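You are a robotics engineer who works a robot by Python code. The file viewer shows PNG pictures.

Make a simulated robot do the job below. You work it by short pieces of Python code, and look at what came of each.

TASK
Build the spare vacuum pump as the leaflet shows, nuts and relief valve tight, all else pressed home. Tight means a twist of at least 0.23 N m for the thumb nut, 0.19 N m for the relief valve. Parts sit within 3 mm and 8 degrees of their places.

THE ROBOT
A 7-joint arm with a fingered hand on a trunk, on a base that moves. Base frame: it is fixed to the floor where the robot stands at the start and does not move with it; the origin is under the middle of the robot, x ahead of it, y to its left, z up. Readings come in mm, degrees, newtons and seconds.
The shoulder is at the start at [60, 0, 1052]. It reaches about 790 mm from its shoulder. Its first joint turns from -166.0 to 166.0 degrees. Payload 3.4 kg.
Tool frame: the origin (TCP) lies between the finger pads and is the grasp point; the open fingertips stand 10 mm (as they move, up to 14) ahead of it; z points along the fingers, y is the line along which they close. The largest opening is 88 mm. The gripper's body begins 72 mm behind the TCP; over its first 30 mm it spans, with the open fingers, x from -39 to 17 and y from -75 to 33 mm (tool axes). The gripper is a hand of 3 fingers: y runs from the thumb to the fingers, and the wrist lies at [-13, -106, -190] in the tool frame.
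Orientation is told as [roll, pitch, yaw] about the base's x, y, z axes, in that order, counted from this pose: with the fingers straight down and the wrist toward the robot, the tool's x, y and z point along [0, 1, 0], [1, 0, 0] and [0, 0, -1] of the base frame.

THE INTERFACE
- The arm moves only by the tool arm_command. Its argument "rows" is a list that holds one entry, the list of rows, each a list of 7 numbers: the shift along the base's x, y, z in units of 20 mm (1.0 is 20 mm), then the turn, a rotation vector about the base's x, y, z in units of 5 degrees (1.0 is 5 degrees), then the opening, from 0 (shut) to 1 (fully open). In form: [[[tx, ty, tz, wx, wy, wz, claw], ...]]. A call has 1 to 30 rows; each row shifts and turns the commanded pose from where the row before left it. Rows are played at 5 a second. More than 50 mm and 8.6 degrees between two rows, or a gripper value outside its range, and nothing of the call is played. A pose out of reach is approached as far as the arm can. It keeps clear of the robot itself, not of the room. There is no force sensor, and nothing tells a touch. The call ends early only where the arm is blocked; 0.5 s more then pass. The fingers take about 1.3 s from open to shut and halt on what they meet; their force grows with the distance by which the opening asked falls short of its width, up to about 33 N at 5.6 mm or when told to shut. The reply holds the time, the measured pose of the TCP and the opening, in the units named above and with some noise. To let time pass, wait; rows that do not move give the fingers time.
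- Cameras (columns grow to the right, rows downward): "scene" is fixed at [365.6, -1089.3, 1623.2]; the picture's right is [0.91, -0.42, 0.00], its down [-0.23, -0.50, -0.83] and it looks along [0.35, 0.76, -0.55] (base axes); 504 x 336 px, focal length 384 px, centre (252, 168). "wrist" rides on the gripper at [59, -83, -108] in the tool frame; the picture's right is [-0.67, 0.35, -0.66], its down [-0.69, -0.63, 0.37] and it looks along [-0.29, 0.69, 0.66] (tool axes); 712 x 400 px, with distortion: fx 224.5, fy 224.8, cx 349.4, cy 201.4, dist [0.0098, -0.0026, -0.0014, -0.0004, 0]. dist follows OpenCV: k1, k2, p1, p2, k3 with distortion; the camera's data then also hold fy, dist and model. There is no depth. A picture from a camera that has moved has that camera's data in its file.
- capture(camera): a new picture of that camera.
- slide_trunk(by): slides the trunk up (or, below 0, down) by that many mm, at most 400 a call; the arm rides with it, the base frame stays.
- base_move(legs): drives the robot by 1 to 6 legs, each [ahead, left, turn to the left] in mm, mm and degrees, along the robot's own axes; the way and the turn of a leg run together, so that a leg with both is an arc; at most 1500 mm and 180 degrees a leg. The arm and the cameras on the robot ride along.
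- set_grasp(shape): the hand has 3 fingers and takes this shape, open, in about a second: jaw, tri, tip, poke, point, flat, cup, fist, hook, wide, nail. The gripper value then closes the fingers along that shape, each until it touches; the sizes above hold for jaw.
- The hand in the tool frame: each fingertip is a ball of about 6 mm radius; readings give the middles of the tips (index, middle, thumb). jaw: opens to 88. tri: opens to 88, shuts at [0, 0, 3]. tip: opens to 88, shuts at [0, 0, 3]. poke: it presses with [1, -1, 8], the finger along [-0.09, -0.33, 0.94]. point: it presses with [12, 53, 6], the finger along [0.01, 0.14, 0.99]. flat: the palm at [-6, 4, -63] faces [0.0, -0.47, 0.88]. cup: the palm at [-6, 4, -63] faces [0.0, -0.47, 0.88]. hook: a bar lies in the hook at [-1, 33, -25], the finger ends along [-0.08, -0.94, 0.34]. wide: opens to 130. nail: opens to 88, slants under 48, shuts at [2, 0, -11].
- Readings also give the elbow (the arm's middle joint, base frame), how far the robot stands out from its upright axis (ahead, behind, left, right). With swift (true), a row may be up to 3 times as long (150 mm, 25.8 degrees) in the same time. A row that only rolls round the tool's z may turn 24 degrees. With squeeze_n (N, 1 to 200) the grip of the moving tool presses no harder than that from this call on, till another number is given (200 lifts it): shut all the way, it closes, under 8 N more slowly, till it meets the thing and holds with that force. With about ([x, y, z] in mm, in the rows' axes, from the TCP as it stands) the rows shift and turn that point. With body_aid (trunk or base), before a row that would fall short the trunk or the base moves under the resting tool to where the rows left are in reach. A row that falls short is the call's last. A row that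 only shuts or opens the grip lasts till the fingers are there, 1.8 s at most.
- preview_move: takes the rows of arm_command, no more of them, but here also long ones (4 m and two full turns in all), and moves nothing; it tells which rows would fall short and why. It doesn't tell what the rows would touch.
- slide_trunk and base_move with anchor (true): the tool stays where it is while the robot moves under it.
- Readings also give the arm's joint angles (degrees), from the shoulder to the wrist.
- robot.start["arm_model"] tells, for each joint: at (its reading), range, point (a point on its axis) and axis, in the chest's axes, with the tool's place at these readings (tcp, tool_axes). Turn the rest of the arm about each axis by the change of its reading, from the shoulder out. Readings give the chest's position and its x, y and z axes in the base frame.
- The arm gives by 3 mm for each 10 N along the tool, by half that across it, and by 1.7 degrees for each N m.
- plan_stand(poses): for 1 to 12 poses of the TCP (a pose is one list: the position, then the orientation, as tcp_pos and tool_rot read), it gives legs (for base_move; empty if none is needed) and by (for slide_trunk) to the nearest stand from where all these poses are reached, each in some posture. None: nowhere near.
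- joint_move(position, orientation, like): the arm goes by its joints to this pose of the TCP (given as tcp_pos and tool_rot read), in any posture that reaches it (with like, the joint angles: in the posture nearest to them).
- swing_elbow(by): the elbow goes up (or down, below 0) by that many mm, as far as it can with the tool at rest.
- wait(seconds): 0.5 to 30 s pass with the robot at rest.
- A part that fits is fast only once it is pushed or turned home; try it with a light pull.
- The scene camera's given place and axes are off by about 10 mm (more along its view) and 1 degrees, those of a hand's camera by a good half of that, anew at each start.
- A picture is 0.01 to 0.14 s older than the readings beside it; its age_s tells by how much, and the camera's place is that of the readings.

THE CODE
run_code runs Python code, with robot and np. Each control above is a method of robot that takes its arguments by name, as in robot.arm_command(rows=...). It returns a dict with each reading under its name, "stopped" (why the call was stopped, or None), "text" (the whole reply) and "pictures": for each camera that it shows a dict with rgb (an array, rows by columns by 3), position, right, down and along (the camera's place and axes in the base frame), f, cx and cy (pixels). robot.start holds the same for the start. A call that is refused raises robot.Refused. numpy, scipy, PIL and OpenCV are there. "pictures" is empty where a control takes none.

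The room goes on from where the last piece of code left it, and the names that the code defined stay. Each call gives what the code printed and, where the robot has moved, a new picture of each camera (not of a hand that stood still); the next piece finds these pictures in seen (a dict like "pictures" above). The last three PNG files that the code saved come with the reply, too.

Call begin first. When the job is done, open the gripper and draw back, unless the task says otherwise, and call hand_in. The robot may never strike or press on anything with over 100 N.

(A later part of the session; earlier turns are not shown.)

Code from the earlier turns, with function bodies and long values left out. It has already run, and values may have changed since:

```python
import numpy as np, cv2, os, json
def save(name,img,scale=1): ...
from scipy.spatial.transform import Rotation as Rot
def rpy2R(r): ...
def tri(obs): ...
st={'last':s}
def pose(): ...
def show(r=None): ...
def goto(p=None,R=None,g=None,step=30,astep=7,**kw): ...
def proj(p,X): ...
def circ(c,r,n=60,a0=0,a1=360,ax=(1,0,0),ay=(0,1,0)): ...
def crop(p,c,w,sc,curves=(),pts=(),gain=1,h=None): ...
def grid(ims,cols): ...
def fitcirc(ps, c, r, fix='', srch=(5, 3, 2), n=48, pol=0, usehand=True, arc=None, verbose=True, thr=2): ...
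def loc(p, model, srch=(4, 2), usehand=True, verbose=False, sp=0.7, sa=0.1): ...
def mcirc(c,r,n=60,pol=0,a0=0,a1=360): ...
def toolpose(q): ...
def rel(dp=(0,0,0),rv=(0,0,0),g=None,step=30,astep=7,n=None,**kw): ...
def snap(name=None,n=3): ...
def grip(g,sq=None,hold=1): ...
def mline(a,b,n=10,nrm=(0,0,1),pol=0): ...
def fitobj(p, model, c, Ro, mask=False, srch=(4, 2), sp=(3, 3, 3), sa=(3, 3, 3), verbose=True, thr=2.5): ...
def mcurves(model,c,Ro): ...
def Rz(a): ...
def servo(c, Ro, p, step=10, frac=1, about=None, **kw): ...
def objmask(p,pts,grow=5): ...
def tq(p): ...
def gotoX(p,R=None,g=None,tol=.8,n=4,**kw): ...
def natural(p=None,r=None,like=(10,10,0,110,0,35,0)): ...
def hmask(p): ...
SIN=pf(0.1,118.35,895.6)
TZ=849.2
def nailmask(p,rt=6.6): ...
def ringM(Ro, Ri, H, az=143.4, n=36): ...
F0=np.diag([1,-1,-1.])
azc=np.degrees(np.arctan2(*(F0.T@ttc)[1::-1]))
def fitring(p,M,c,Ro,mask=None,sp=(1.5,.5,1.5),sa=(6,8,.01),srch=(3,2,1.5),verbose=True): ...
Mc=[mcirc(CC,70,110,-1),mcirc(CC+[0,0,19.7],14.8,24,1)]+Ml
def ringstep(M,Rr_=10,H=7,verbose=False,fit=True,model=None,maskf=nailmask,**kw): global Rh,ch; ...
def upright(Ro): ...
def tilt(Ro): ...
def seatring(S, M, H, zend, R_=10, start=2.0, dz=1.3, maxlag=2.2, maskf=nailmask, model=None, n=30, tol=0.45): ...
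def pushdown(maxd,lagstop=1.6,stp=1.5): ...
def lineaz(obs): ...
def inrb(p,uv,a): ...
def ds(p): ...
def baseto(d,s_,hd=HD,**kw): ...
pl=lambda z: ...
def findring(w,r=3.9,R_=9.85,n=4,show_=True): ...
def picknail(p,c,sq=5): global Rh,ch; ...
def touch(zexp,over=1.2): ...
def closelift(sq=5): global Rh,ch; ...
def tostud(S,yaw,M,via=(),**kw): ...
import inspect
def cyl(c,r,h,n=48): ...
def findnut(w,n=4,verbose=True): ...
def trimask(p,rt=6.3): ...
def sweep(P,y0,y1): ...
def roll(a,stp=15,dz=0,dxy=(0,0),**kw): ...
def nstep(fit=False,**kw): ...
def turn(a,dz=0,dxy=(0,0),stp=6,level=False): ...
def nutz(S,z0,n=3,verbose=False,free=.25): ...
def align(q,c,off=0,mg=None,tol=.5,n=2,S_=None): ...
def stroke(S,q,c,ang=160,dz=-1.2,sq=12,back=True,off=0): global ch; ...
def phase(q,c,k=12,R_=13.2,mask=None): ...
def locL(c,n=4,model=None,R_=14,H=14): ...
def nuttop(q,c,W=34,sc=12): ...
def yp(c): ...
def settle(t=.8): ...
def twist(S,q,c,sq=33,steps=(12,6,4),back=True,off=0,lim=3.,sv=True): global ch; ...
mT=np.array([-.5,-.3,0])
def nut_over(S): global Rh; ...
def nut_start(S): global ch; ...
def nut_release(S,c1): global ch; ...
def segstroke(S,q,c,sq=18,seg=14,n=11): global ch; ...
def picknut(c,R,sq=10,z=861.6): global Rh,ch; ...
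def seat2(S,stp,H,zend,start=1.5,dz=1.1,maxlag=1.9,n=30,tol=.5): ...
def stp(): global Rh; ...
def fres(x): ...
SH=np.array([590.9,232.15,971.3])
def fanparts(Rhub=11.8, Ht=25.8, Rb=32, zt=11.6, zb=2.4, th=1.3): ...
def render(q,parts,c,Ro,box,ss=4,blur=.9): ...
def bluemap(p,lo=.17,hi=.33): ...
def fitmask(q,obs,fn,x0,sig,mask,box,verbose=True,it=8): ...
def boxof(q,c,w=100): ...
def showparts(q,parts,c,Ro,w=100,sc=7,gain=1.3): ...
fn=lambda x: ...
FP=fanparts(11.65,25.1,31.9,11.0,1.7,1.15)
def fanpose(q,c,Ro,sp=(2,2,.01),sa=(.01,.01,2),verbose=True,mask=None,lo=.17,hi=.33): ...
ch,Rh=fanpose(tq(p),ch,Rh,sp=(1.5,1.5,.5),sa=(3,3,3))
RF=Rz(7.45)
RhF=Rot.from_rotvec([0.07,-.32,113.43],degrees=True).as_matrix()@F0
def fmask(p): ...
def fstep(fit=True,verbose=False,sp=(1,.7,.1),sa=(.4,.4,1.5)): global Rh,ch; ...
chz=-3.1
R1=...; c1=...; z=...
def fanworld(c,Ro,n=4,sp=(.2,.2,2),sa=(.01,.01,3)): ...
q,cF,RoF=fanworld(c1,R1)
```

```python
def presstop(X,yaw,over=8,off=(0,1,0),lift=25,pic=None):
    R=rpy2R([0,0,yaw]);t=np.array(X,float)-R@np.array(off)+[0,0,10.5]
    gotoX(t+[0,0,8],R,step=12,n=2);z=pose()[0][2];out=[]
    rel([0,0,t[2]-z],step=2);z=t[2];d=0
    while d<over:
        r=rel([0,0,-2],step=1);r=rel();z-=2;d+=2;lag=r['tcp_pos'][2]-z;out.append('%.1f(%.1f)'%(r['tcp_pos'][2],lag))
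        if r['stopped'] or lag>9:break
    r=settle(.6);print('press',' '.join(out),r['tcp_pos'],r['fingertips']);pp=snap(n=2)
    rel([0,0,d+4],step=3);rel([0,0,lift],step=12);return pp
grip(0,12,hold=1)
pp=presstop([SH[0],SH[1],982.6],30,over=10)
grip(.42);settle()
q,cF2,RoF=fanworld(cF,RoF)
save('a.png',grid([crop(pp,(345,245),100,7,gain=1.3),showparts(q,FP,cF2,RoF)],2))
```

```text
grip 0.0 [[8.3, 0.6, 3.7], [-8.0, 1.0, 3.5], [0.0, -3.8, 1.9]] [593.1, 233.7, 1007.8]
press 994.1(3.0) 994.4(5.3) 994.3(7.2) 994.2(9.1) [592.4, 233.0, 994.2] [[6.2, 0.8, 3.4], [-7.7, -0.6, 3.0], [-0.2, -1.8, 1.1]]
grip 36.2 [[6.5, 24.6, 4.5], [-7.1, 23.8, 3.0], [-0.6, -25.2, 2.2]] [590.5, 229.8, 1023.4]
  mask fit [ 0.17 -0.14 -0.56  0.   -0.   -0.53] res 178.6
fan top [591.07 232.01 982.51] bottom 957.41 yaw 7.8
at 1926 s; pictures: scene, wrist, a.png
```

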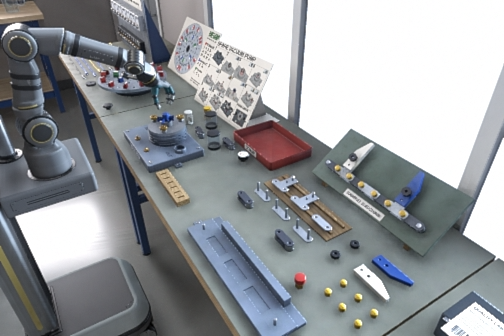

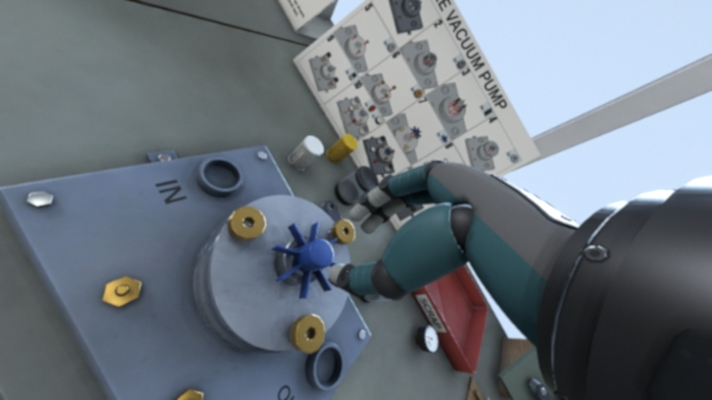

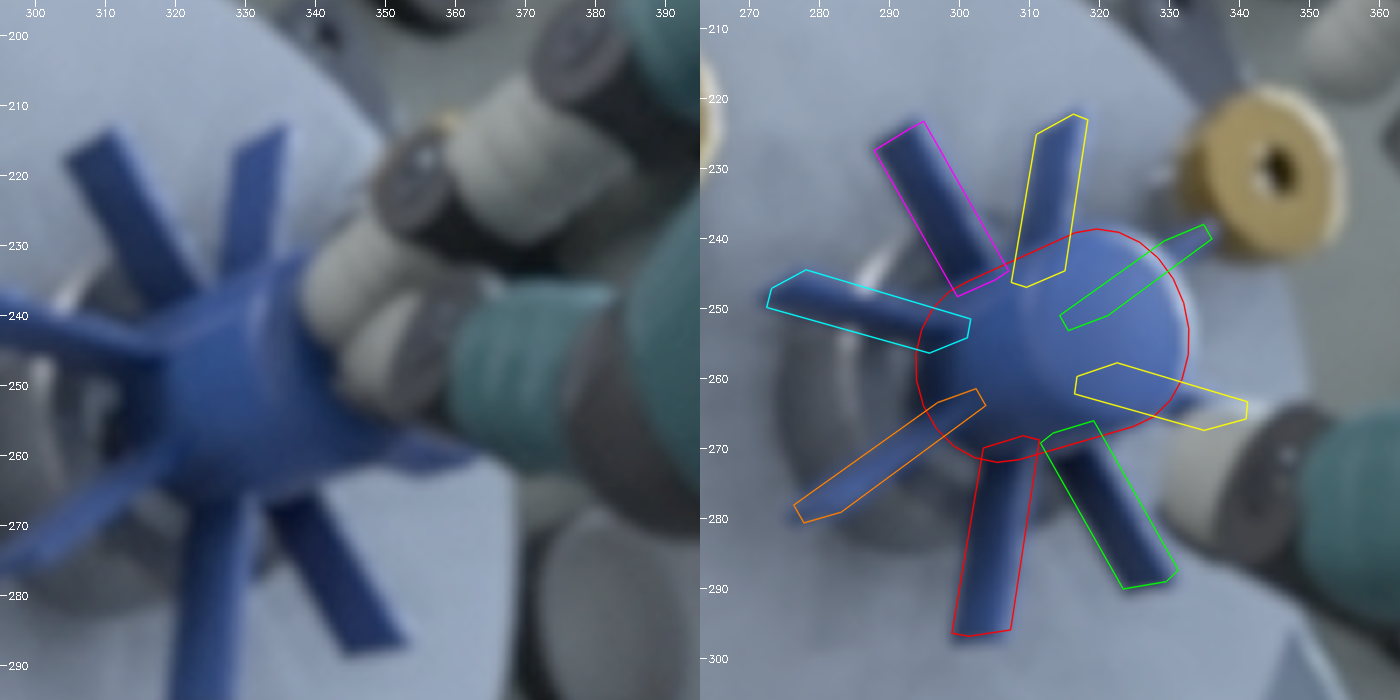

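```python
R=rpy2R([0,0,30]);t=np.array([SH[0],SH[1],979.5])-R@mT
gotoX(t+[0,0,10],R,step=10,n=2);gotoX(t,R,step=4,n=2);settle(.5)
q,c_,_=fanworld(cF2,RoF,n=3)
grip(0,4,hold=1);settle(.5);q,c_,_=fanworld(c_,RoF,n=3);z=pose()[0][2]
for i in range(2):
    rel([0,0,1.5],step=1);r=settle(.5);print('tcp rose %.1f'%(r['tcp_pos'][2]-z));q,c_,_=fanworld(c_,RoF,n=3)
save('a.png',showparts(q,FP,c_,RoF))
```

```text
mask fit [-0.11 -0.09  0.52 -0.    0.    0.25] res 139.2
fan top [590.79 232.06 983.02] bottom 957.92 yaw 8.0
grip 19.3 [[7.1, 12.7, 3.2], [-7.7, 13.5, 2.9], [0.6, -17.5, 2.6]] [590.0, 234.8, 980.1]
  mask fit [ 0.06 -0.03 -0.36 -0.   -0.    0.08] res 189.2
fan top [590.96 232.12 982.66] bottom 957.56 yaw 7.9
tcp rose 0.2
  mask fit [ 0.02  0.01 -0.02 -0.   -0.    0.03] res 200.3
fan top [590.92 232.16 982.65] bottom 957.55 yaw 7.8
tcp rose 0.5
  mask fit [ 0.02  0.02  0.04  0.   -0.   -0.02] res 185.9
fan top [590.92 232.17 982.69] bottom 957.59 yaw 7.8
at 1935 s; pictures: scene, wrist, a.png
```

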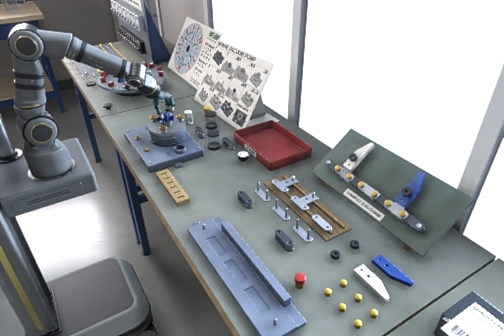

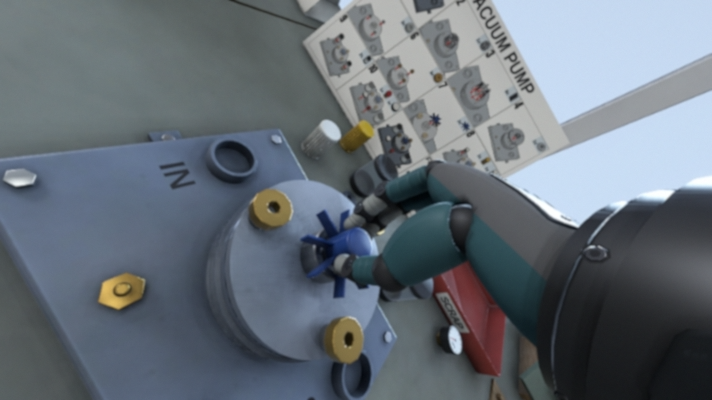

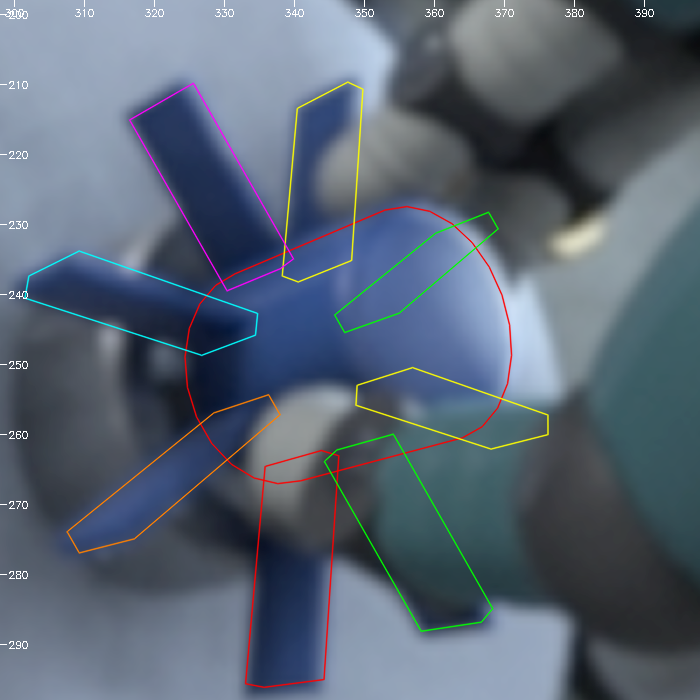

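```python
rel([0,0,-2.5],step=2);grip(.5,sq=12);rel([0,0,10],step=4);show(rel([0,0,50],step=20))
grip(.7)
FV=[]
for P_,y in [([690,340,1000],5),([740,290,990],50),([745,340,985],-25),([730,200,990],10)]:
    show(goto(P_,[0,0,y],step=30));settle();FV.append(snap(n=4))
save('a.png',grid([q['rgb'] for q in FV],2),1.3)
```

```text
grip 45.7 [[8.3, 29.0, 3.4], [-8.4, 29.0, 2.9], [0.4, -29.5, 3.0]] [590.2, 233.3, 979.5]
t 1939.5 tcp [592.4, 233.2, 1037.7] rot [0.0, 0.0, 29.9] w 44.1 j [-8.5, -1.1, -16.3, 113.0, 28.7, 38.9, -48.4] stop None
grip 63.0 [[8.7, 37.1, 4.3], [-7.5, 36.8, 3.4], [0.3, -36.8, 3.2]] [592.3, 233.2, 1037.7]
t 1942.1 tcp [689.3, 340.5, 1001.0] rot [-0.2, 0.1, 5.0] w 63.0 j [-27.9, 24.3, -20.0, 88.8, -1.0, 32.3, 15.0] stop None
t 1945.0 tcp [739.6, 290.1, 991.9] rot [0.2, 0.0, 50.2] w 63.0 j [10.7, 41.4, 11.0, 63.4, 24.4, 52.0, -58.0] stop None
t 1948.6 tcp [744.4, 341.4, 984.5] rot [0.3, 0.0, -24.9] w 63.0 j [-37.7, 47.1, -39.3, 63.5, 2.0, 49.4, 46.7] stop None
t 1951.0 tcp [730.4, 200.0, 990.8] rot [0.0, 0.0, 9.8] w 63.0 j [0.6, 28.0, -9.6, 84.2, 19.7, 32.9, -23.4] stop None
at 1952 s; pictures: scene, wrist, a.png
```

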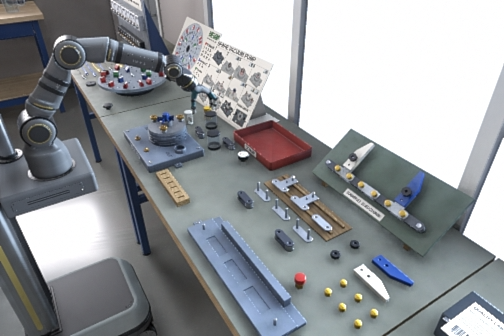

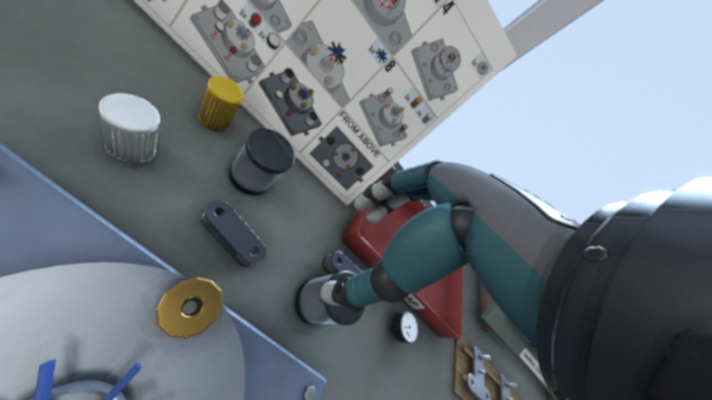

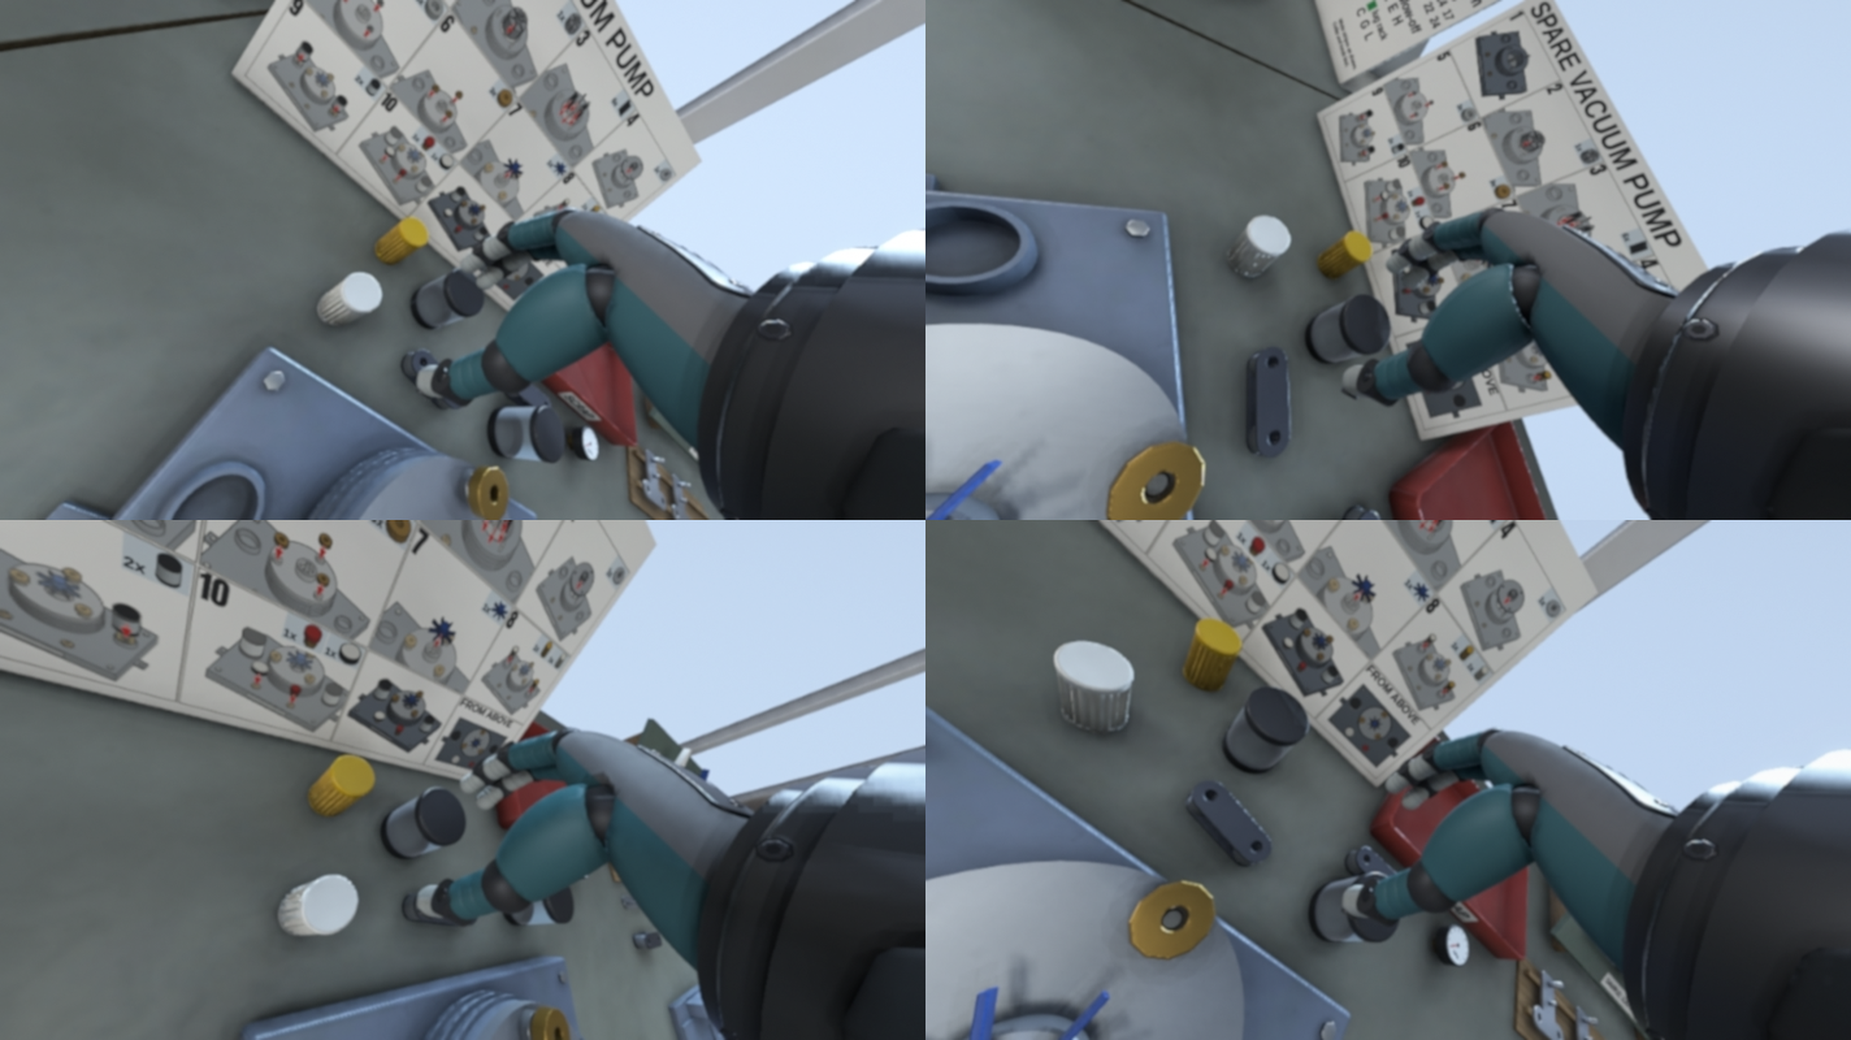

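```python
obs={'W':[(280,225.4),(262.3,182.3),(253.8,294.6),(130,112)],'Y':[(317,179),(330,190),(271.5,196),(225,89)],'JA':[(356,226),(337,248),(341,227),(270,151)]}
OB={};ims=[]
for k,r0 in (('W',16),('Y',16),('JA',25)):
    X,e=tri(list(zip(FV,obs[k])));print(k,X,e)
    x=fitcirc(FV,X,r0,srch=(4,2,1.5));OB[k]=x
    ims+=[crop(q,x[:3]-[0,0,20],90,5,[circ(x[:3],x[3]),circ([x[0],x[1],TZ],x[3])],gain=1.3) for q in FV]
save('a.png',grid(ims,4))
```

```text
W [713.5  374.5  902.95] [0.9, 1.3, 0.8, 1.3]
  circle [714.14 375.56 903.82  16.59] n 186 med 0.38
Y [801.72 380.02 901.16] [1.7, 1.4, 1.6, 1.8]
  circle [802.51 380.24 903.14  16.32] n 185 med 0.34
JA [788.71 301.87 911.77] [2.5, 0.7, 2.6, 0.1]
  circle [791.67 302.2  910.71  27.23] n 139 med 0.53
at 1952 s; pictures: a.png
```

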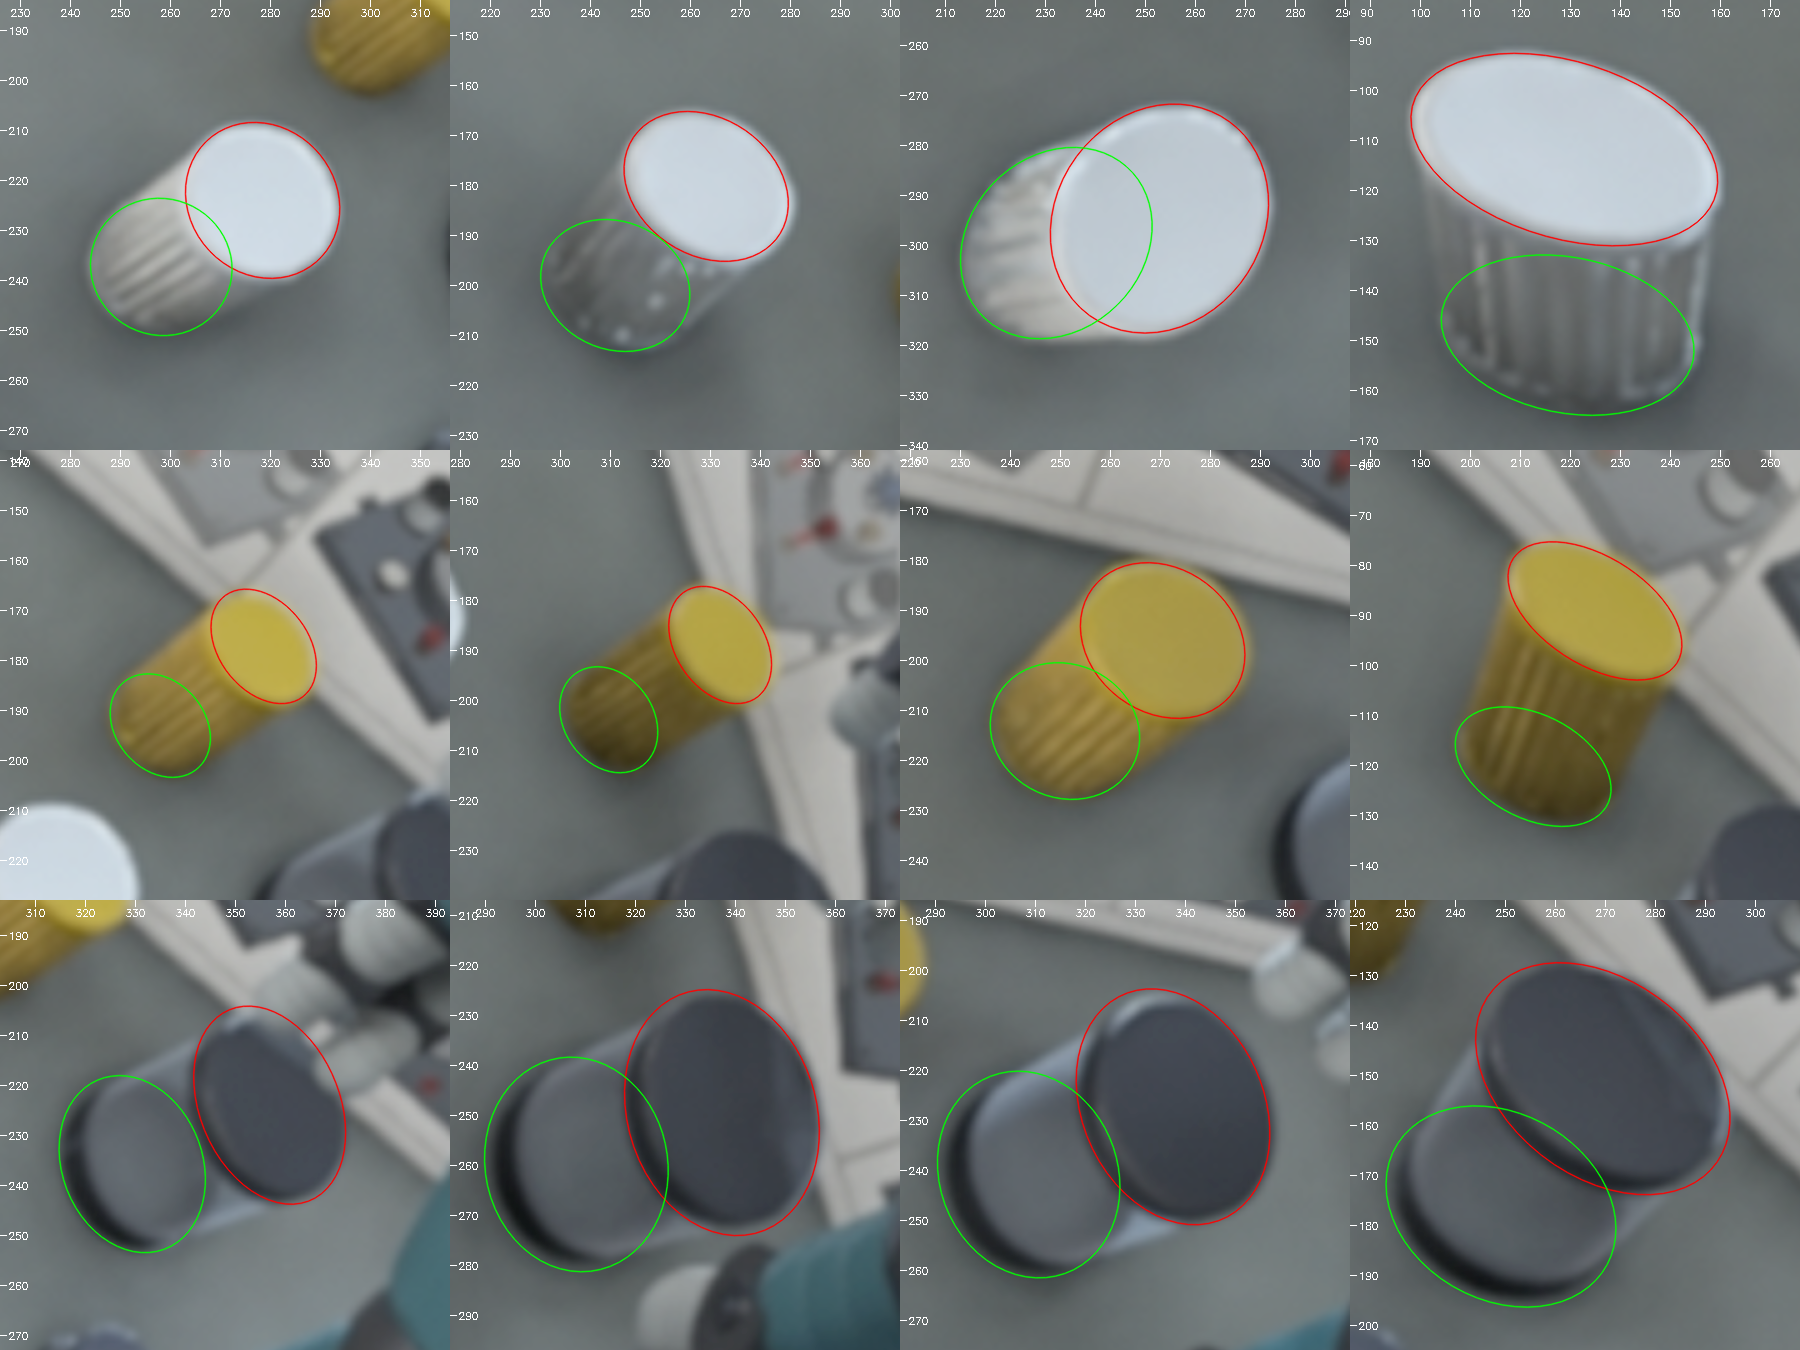

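```python
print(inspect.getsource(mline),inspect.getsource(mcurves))
def cylM(R_,H,az,Rb=None,dist=102.,top=True,z0=4,z1=None,Rs=None):
    Rb=Rb or R_;Rs=Rs or R_;z1=H-2 if z1 is None else z1;da=np.degrees(np.arccos(Rs/dist));M=[]
    if top:M+=[mcirc([0,0,0],R_,44,0,az+da,az+360-da),mcirc([0,0,0],R_,30,0,az-da,az+da)]
    M+=[mcirc([0,0,-H],Rb,40,0,az-da+5,az+da-5)]
    for s_ in(-1,1):
        a=np.radians(az+s_*da);U=np.array([np.cos(a),np.sin(a),0]);zz=np.linspace(-z0,-z1,22)
        M.append((U*Rs+np.outer(zz,[0,0,1]),np.tile(U,(22,1)),np.tile([0,0,1.],(22,1)),0))
    return M
def findcyl(c,R_,H,n=4,sp=(3,3,.01),srch=(4,2,1.5),verbose=True,**kw):
    p=snap(n=n);v=p['position']-c;M=cylM(R_,H,np.degrees(np.arctan2(v[1],v[0])),dist=np.linalg.norm(v[:2]),**kw)
    c,_=fitobj(p,M,c,np.eye(3),mask=hmask(p),srch=srch,sp=sp,sa=(.01,.01,.01),thr=1.5,verbose=verbose)
    return p,c,M
FRr,FH=16.4,54.3
cW=np.r_[OB['W'][:2],TZ+FH];R=rpy2R([0,0,10])
grip(.55);t=cW-R@mT;t[2]=985;goto(t,R,step=30);t[2]=922;show(gotoX(t,R,step=15,n=2));settle(.5)
p,cW,M=findcyl(cW,FRr,FH);print(cW)
save('a.png',crop(p,cW-[0,0,20],100,7,mcurves(M,cW,np.eye(3)),gain=1.1))
```

```text
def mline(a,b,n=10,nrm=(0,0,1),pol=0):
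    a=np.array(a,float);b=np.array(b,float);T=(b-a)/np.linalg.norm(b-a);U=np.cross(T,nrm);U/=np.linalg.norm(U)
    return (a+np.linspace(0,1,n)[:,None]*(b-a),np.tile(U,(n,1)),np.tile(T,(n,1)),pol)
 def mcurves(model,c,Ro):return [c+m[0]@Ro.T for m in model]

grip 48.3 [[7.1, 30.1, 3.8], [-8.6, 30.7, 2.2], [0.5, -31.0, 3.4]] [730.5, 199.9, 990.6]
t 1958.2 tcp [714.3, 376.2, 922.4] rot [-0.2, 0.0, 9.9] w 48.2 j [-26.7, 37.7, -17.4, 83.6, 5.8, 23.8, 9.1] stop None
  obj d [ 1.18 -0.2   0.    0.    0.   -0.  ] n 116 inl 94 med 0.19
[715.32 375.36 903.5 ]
at 1959 s; pictures: scene, wrist, a.png
```

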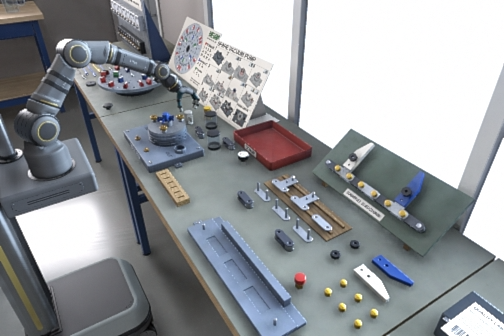

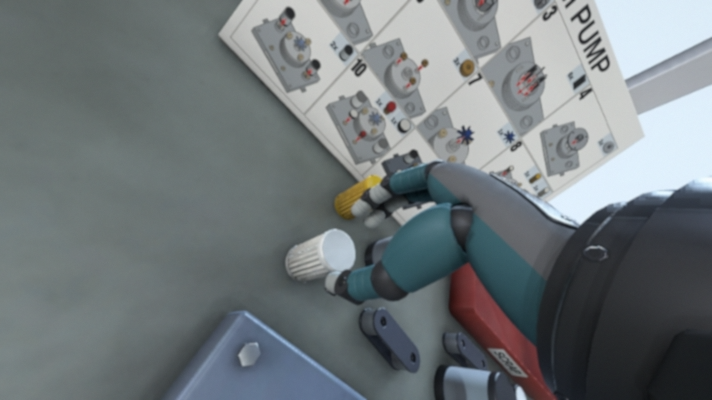

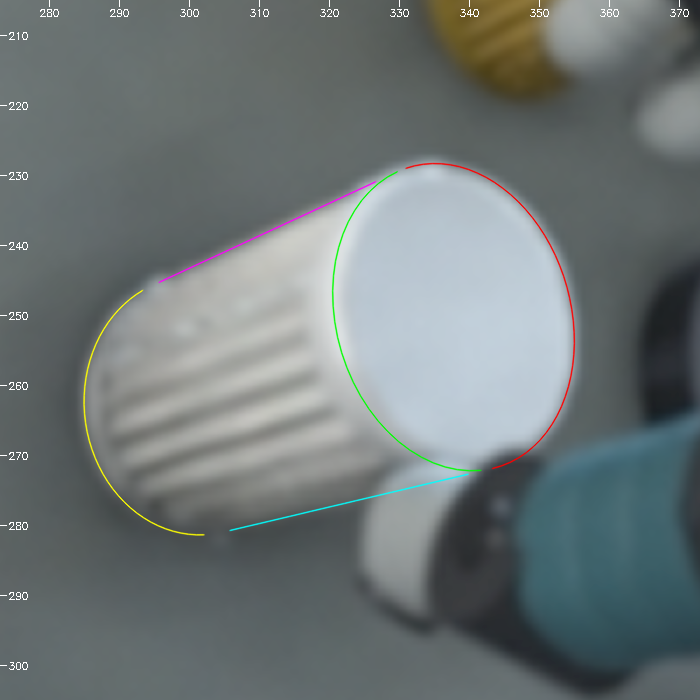

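```python
def pickcyl(c,R,R_,H,depth,sq=10,lift=24,mt=None,**kw):
    global ch,Rh,HM,ch0,Rh0
    mt=mT if mt is None else mt;z=c[2]-depth
    t=c-R@mt;t[2]=c[2]+14;gotoX(t,R,step=8,n=1);t[2]=z+1;gotoX(t,R,step=4,n=1);settle(.5)
    for i in range(4):
        p0,c,M=findcyl(c,R_,H,n=3,verbose=False,srch=(3,2,1.5),**kw);P,Rr=toolpose(p0);e=Rr.T@(c-P);print('in tool',e)
        if np.linalg.norm((e-mt)[:2])<.8 and abs(P[2]-z)<1.2:break
        d=c-Rr@mt-P;d[2]=z-P[2];rel(d*.75,step=3);settle(.5)
    ch=Rr.T@(c-P);Rh=F0.copy();HM=cylM(R_,H,azc,**kw)
    c_,R_2=fitring(p0,HM,ch,Rh,mask=hmask(p0),sp=(1,1,.1),sa=(3,3,.01))
    grip(0,5,hold=1);grip(0,sq,hold=1)
    rel([0,0,lift],step=8);settle(.6);print(st['last']['fingertips'],st['last']['grip_width'])
    p=snap(n=4);ch,Rh=fitring(p,HM,ch,Rh,mask=hmask(p),sp=(1.5,1.5,.3),sa=(3,3,.01),srch=(4,2,1.5));ch0=ch.copy()
    save('a.png',grid([crop(p0,c-[0,0,H*.35],110,6,mcurves(M,c,np.eye(3)),gain=1.2),crop(tq(p),ch+[0,0,H*.35],110,6,mcurves(HM,ch,Rh),gain=1.2)],2))
pickcyl(cW,R,FRr,FH,7)
```

```text
in tool [ 0.94 -2.19 -5.9 ]
in tool [-0.75 -0.49 -7.47]
  obj d [-0.64  0.77  0.03  0.86  1.09 -0.  ] n 84 inl 75 med 0.17
  ring [-1.39  0.28 -7.45] tilt [ 0.86  1.09 -0.  ]
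grip 25.3 [[8.1, 17.9, 3.5], [-8.3, 18.3, 3.1], [-0.2, -22.2, 3.5]] [714.4, 376.0, 895.8]
grip 26.2 [[7.4, 18.2, 3.5], [-8.1, 18.2, 3.7], [-0.4, -21.5, 1.5]] [714.4, 376.0, 895.8]
[[8.5, 17.3, 2.6], [-6.8, 18.5, 2.8], [0.0, -20.7, 2.0]] 25.2
  obj d [-0.91  1.01  0.03  1.6   0.95 -0.  ] n 77 inl 68 med 0.09
  ring [-1.65  0.51 -7.45] tilt [ 1.6   0.95 -0.  ]
at 1969 s; pictures: scene, wrist, a.png
```

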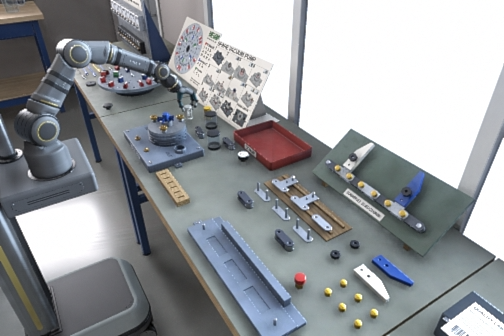

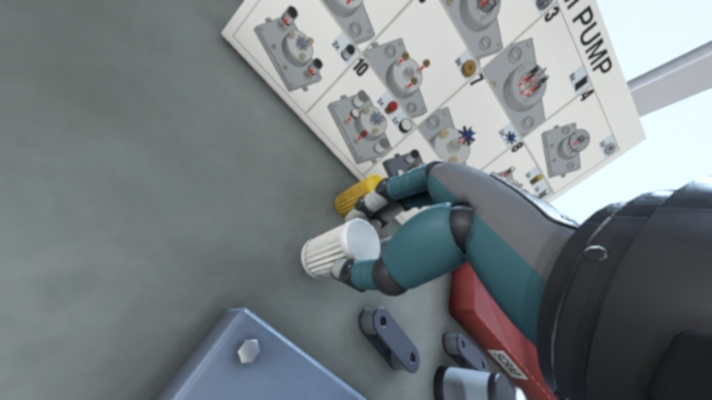

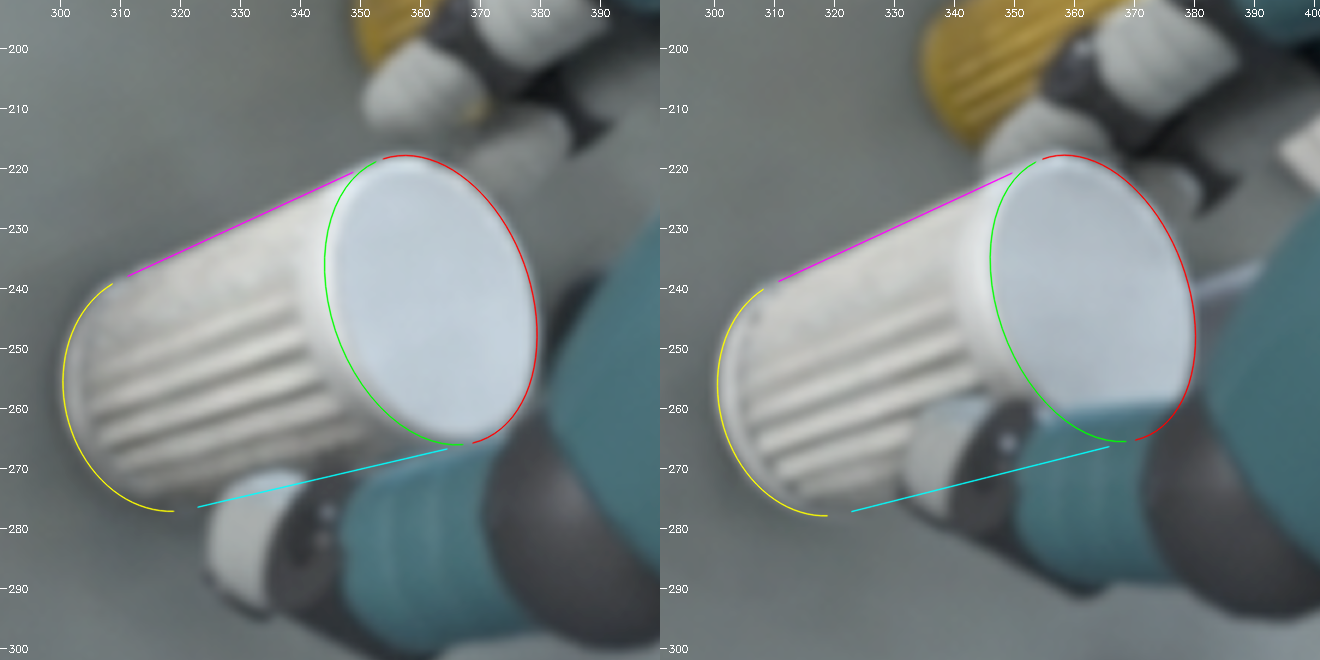

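```python
BI=Rot.from_rotvec([.6,.8,0],degrees=True).as_matrix()
def cstep(R_,H,fit=True,verbose=False,sp=(1,1,.1),sa=(1.5,1.5,.01),model=None,srch=(3,2,1.5),M=None,extra=None):
    global ch,Rh
    p=snap(n=3);m=hmask(p)
    if extra is not None:m=m|extra(p)
    if fit:ch,Rh=fitring(p,M or HM,[ch[0],ch[1],ch0[2]],Rh,mask=m,sp=sp,sa=sa,srch=srch,verbose=verbose)
    P,Rr=toolpose(p);pts=P+(ch+cyl([0,0,0],R_,H,16)@Rh.T)@Rr.T
    q=loc(p,model or Mc,usehand=objmask(p,pts,4),sp=.45,sa=.05,verbose=verbose);P,Rr=toolpose(q)
    return q,P+Rr@ch,Rr@Rh
def levelled(R1,q):
    # wanted orientation of the fitted frame when the real part is upright
    Rr=toolpose(q)[1];B=Rr@BI@Rr.T;return B@upright(B.T@R1)
def over(Sx,H,R_,up,yaw=None):
    q,c1,R1=cstep(R_,H);Rw=levelled(R1,q)
    servo(Sx+[0,0,up]+Rw[:,2]*H,Rw,q,step=10);settle(.6)
    q,c1,R1=cstep(R_,H,verbose=True);print('foot',c1-R1[:,2]*H-Sx,'tilt',tilt(R1));show();return q,c1,R1
show(goto([712,376,990],step=20))
show(goto([SIN[0],SIN[1],985],[0,0,10],step=20));settle(.5)
q,c1,R1=over(SIN,FH,FRr,12)
save('a.png',grid([crop(q,c1-[0,0,35],120,6,mcurves(HM,c1,R1)+[circ(SIN,17.1)],gain=1.2),crop(q,(290,230),280,2.5,[m[0] for m in Mc])],2))
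```

```text
t 1969.9 tcp [711.7, 376.7, 989.2] rot [-0.2, 0.1, 10.4] w 25.2 j [-26.9, 31.9, -17.9, 79.6, 4.1, 33.4, 8.8] stop None
t 1971.8 tcp [574.5, 348.6, 983.9] rot [0.1, 0.1, 9.8] w 24.2 j [-44.8, 3.4, -26.9, 118.4, -19.7, 24.1, 31.4] stop None
  obj d [-0.04 -0.13  0.   -0.24  0.08 -0.  ] n 75 inl 73 med 0.09
  ring [-1.45  0.07 -7.45] tilt [ 1.07  0.9  -0.  ]
  loc [-0.34 -0.11  0.18 -0.02  0.   -0.  ] n 51 inl 34 med 0.19
foot [-0.72  0.96 13.97] tilt 1.039687362380839
t 1974.2 tcp [575.6, 351.0, 956.2] rot [0.0, -0.6, 9.8] w 24.2 j [-45.1, 6.8, -27.3, 121.0, -22.1, 17.9, 35.3] stop None
at 1974 s; pictures: scene, wrist, a.png
```

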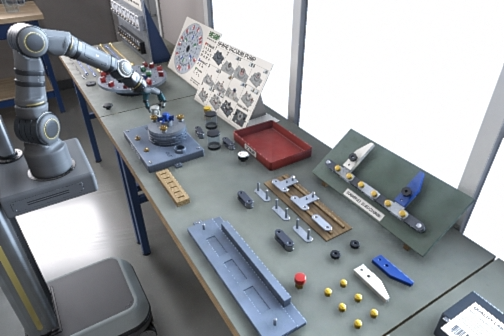

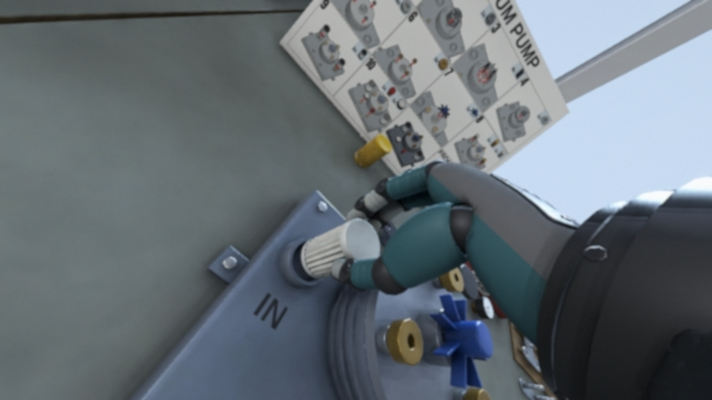

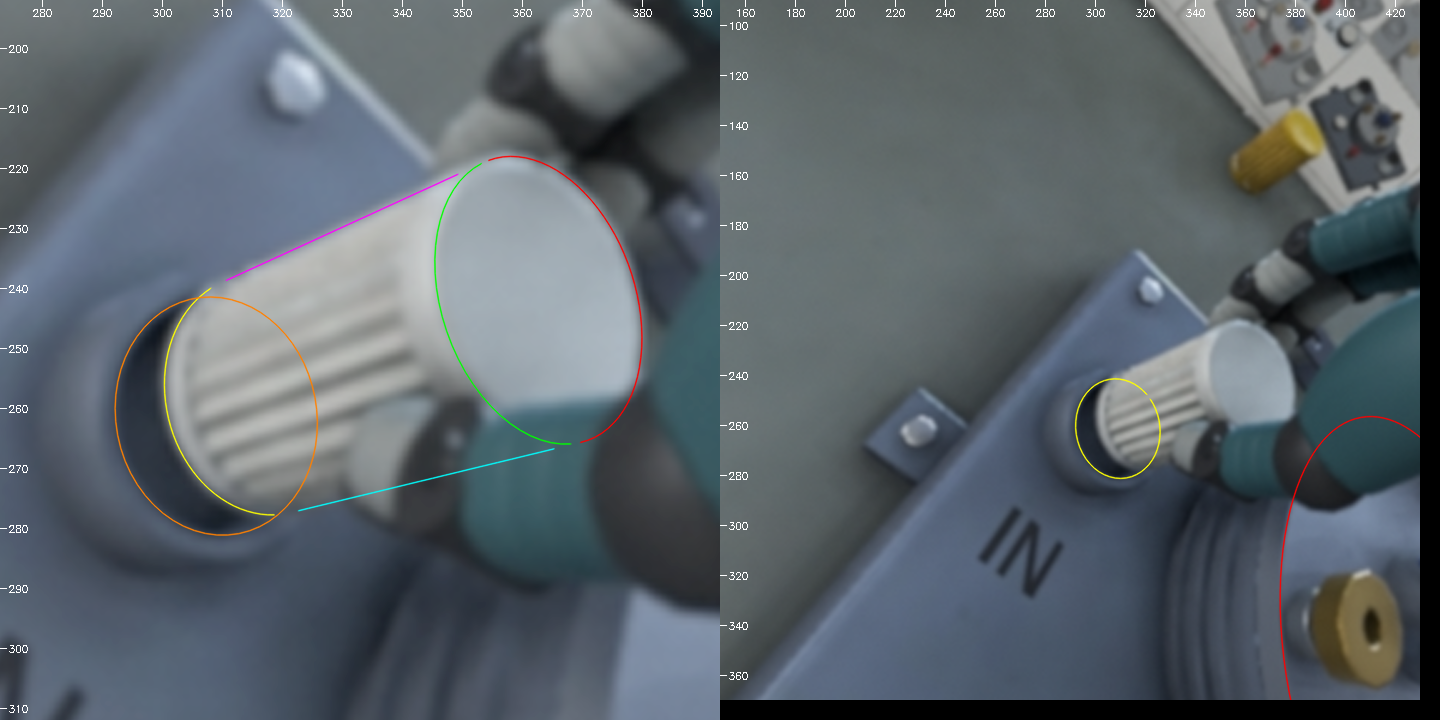

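```python
def mkstp(Sx,R_,H,model=None,lim=1.5):
    s={'up':99}
    def stp():
        q,c1,R1=cstep(R_,H,fit=s['up']>lim,sp=(.7,.7,.05),sa=(.7,.7,.01),model=model,srch=(2,1.5));s['up']=(c1-R1[:,2]*H)[2]-Sx[2];return q,c1,R1
    return stp
rel([0.5,-.7,-7],step=3);settle(.5)
ok,q,c1,R1=seat2(SIN,mkstp(SIN,FRr,FH),FH,932,maxlag=2.4,tol=.55);show();print(c1,st['last']['fingertips'])
save('a.png',crop(q,c1-[0,0,30],120,6,mcurves(HM,c1,R1)+[circ(SIN,17.1)],gain=1.2))
```

```text
e 0.54 -1.25 up 5.98 lag 0.0 [-1.18 -0.22 -7.45]
  e 0.06 -1.35 up 4.33 lag 0.0 [-1.19 -0.19 -7.44]
  e -0.37 0.05 up 4.39 lag 0.0 [-1.19 -0.14 -7.44]
  e 0.23 0.37 up 3.04 lag 0.0 [-1.14 -0.12 -7.44]
  e 1.18 -0.87 up 0.86 lag 0.0 [-1.16 -0.13 -7.44]
  e 0.59 -0.24 up 0.50 lag 0.0 [-1.16 -0.13 -7.44]
  e 0.07 0.70 up 1.60 lag 0.0 [-1.16 -0.13 -7.44]
  e -0.06 -0.19 up 1.39 lag 0.0 [-1.44  0.32 -7.45]
  e 0.38 0.14 up 0.28 lag 0.0 [-1.44  0.32 -7.45]
  e 0.45 0.23 up -0.05 lag 0.8 [-1.44  0.32 -7.45]
  e -0.11 -0.14 up -1.48 lag 0.3 [-1.44  0.32 -7.45]
  e -1.10 -0.53 up -2.85 lag 0.0 [-1.44  0.32 -7.45]
  e -0.23 0.70 up -3.46 lag 1.1 [-1.44  0.32 -7.45]
  e 0.04 -0.26 up -5.49 lag 0.5 [-1.44  0.32 -7.45]
  e 0.16 -0.61 up -7.53 lag 0.0 [-1.44  0.32 -7.45]
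  e 0.23 0.12 up -8.75 lag 0.5 [-1.44  0.32 -7.45]
  e -1.02 0.88 up -10.35 lag 0.5 [-1.44  0.32 -7.45]
  e 0.18 0.33 up -12.44 lag 0.0 [-1.44  0.32 -7.45]
  e 0.09 -1.12 up -15.20 lag 0.0 [-1.44  0.32 -7.45]
  e -0.24 0.16 up -14.97 lag 1.9 [-1.44  0.32 -7.45]
  e -0.25 0.50 up -15.26 lag 3.0 [-1.44  0.32 -7.45]
resist
t 1991.3 tcp [575.7, 351.8, 927.1] rot [0.3, -0.7, 9.8] w 24.8 j [-46.0, 11.0, -28.6, 122.8, -24.1, 12.1, 39.1] stop None
[575.87 350.04 934.64] [[7.4, 17.1, 3.0], [-6.8, 18.5, 2.8], [-0.7, -21.6, 2.5]]
at 1991 s; pictures: scene, wrist, a.png
```

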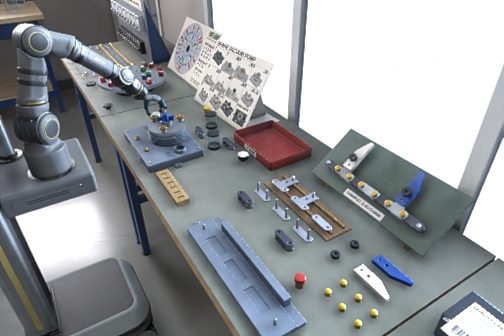

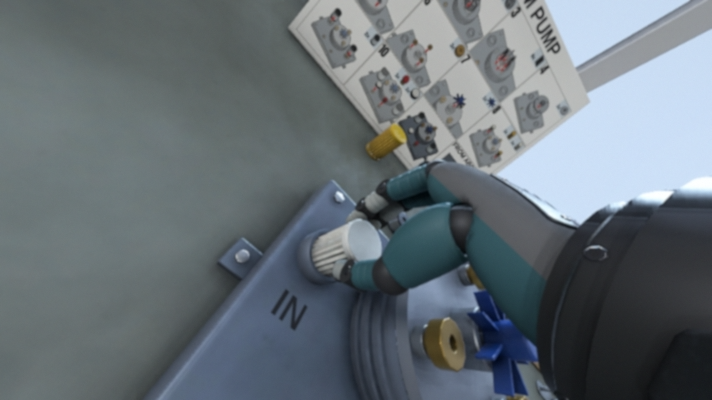

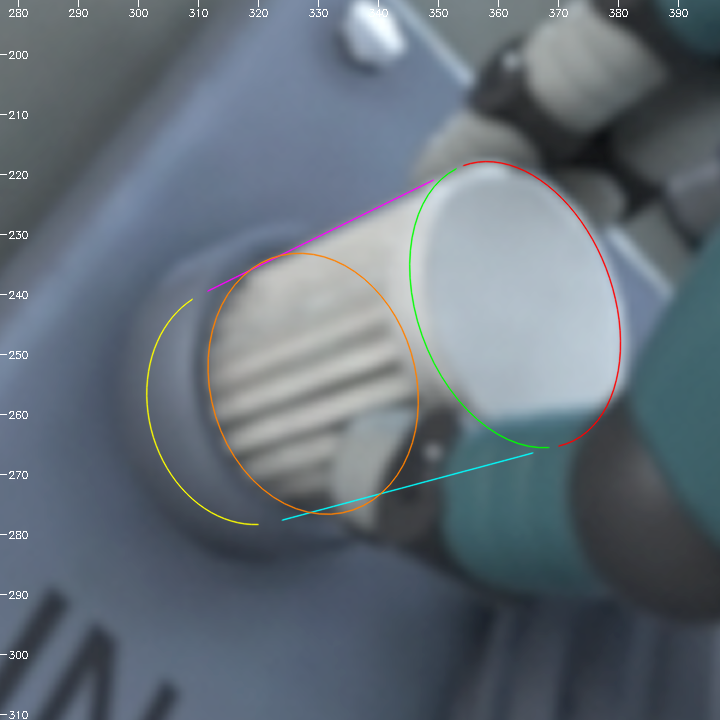

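```python
def topfit(c,R_,n=4,model=None,H=40,sp=(.3,.3,2.5),verbose=True):
    p=snap(n=n);q=loc(p,model or Mc,usehand=objmask(p,cyl(c,R_,H,16),3),sp=.45,sa=.05)
    M=[mcirc([0,0,0],R_,70,0)];c,_=fitobj(q,M,c,np.eye(3),mask=hmask(p),srch=(3,2,1.5),sp=sp,sa=(.01,.01,.01),thr=1.5,verbose=False)
    if verbose:print('   top',c)
    return q,c
def pulltest(c,R_,yaw,g,depth=7,sq=4,mt=None,**kw):
    mt=mT if mt is None else mt
    R=rpy2R([0,0,yaw]);t=c-R@mt-[0,0,depth];grip(g,hold=0)
    gotoX(t+[0,0,depth+13],R,step=10,n=1);gotoX(t,R,step=4,n=2);settle(.5)
    grip(0,sq,hold=1);settle(.5);q,c0=topfit(c,R_,**kw);z=pose()[0][2]
    rel([0,0,3],step=1);r=settle(.6);q,c1=topfit(c0,R_,**kw);print('pull: tcp rose %.1f of 3, part rose %.2f'%(r['tcp_pos'][2]-z,c1[2]-c0[2]))
    rel([0,0,-3],step=1.5);grip(g,sq=12);rel([0,0,depth+16],step=5);return q,c1
grip(.55,hold=1);rel([0,0,22],step=5);settle(.5)
q,cWs=topfit(np.array([SIN[0],SIN[1],935.3]),FRr)
grip(0,12,hold=1)
pp=presstop(cWs,10,over=9,lift=12)
grip(.55);settle(.5);q,cWs=topfit(cWs,FRr)
q2,c_=pulltest(cWs,FRr,10,.55)
save('a.png',grid([crop(a,cWs-[0,0,15],100,5,[circ(cWs,FRr),circ(SIN,17.1)],gain=1.1) for a in (pp,q,q2)],3))
```

```text
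grip 48.9 [[6.4, 30.2, 3.8], [-6.8, 29.3, 4.3], [0.2, -31.3, 2.7]] [575.3, 350.0, 925.0]
   top [575.63 349.4  935.27]
grip 11.6 [[7.5, 6.9, 3.1], [-8.2, 11.1, 2.3], [0.1, -8.6, 0.8]] [576.0, 351.3, 948.1]
press 947.4(3.6) 947.3(5.5) 946.7(6.9) 946.6(8.8) 946.6(10.8) [574.9, 349.8, 946.6] [[6.6, 0.9, 3.0], [-8.2, 2.3, 3.3], [0.6, 0.1, 0.8]]
grip 47.3 [[6.6, 30.0, 3.6], [-7.6, 30.3, 2.8], [-0.3, -30.4, 2.0]] [574.4, 348.7, 962.4]
   top [576.   350.55 936.85]
grip 47.3 [[6.6, 30.0, 3.6], [-7.6, 30.3, 2.8], [-0.3, -30.4, 2.0]] [574.4, 348.8, 962.3]
grip 27.6 [[6.6, 18.4, 3.0], [-6.4, 19.0, 2.9], [-0.1, -21.8, 1.9]] [575.9, 351.4, 930.2]
   top [576.05 350.46 937.01]
   top [575.99 350.31 937.74]
pull: tcp rose 3.9 of 3, part rose 0.73
grip 47.4 [[7.5, 29.6, 3.4], [-7.3, 30.0, 3.8], [0.4, -31.4, 3.2]] [576.2, 350.3, 931.0]
at 2027 s; pictures: scene, wrist, a.png
```

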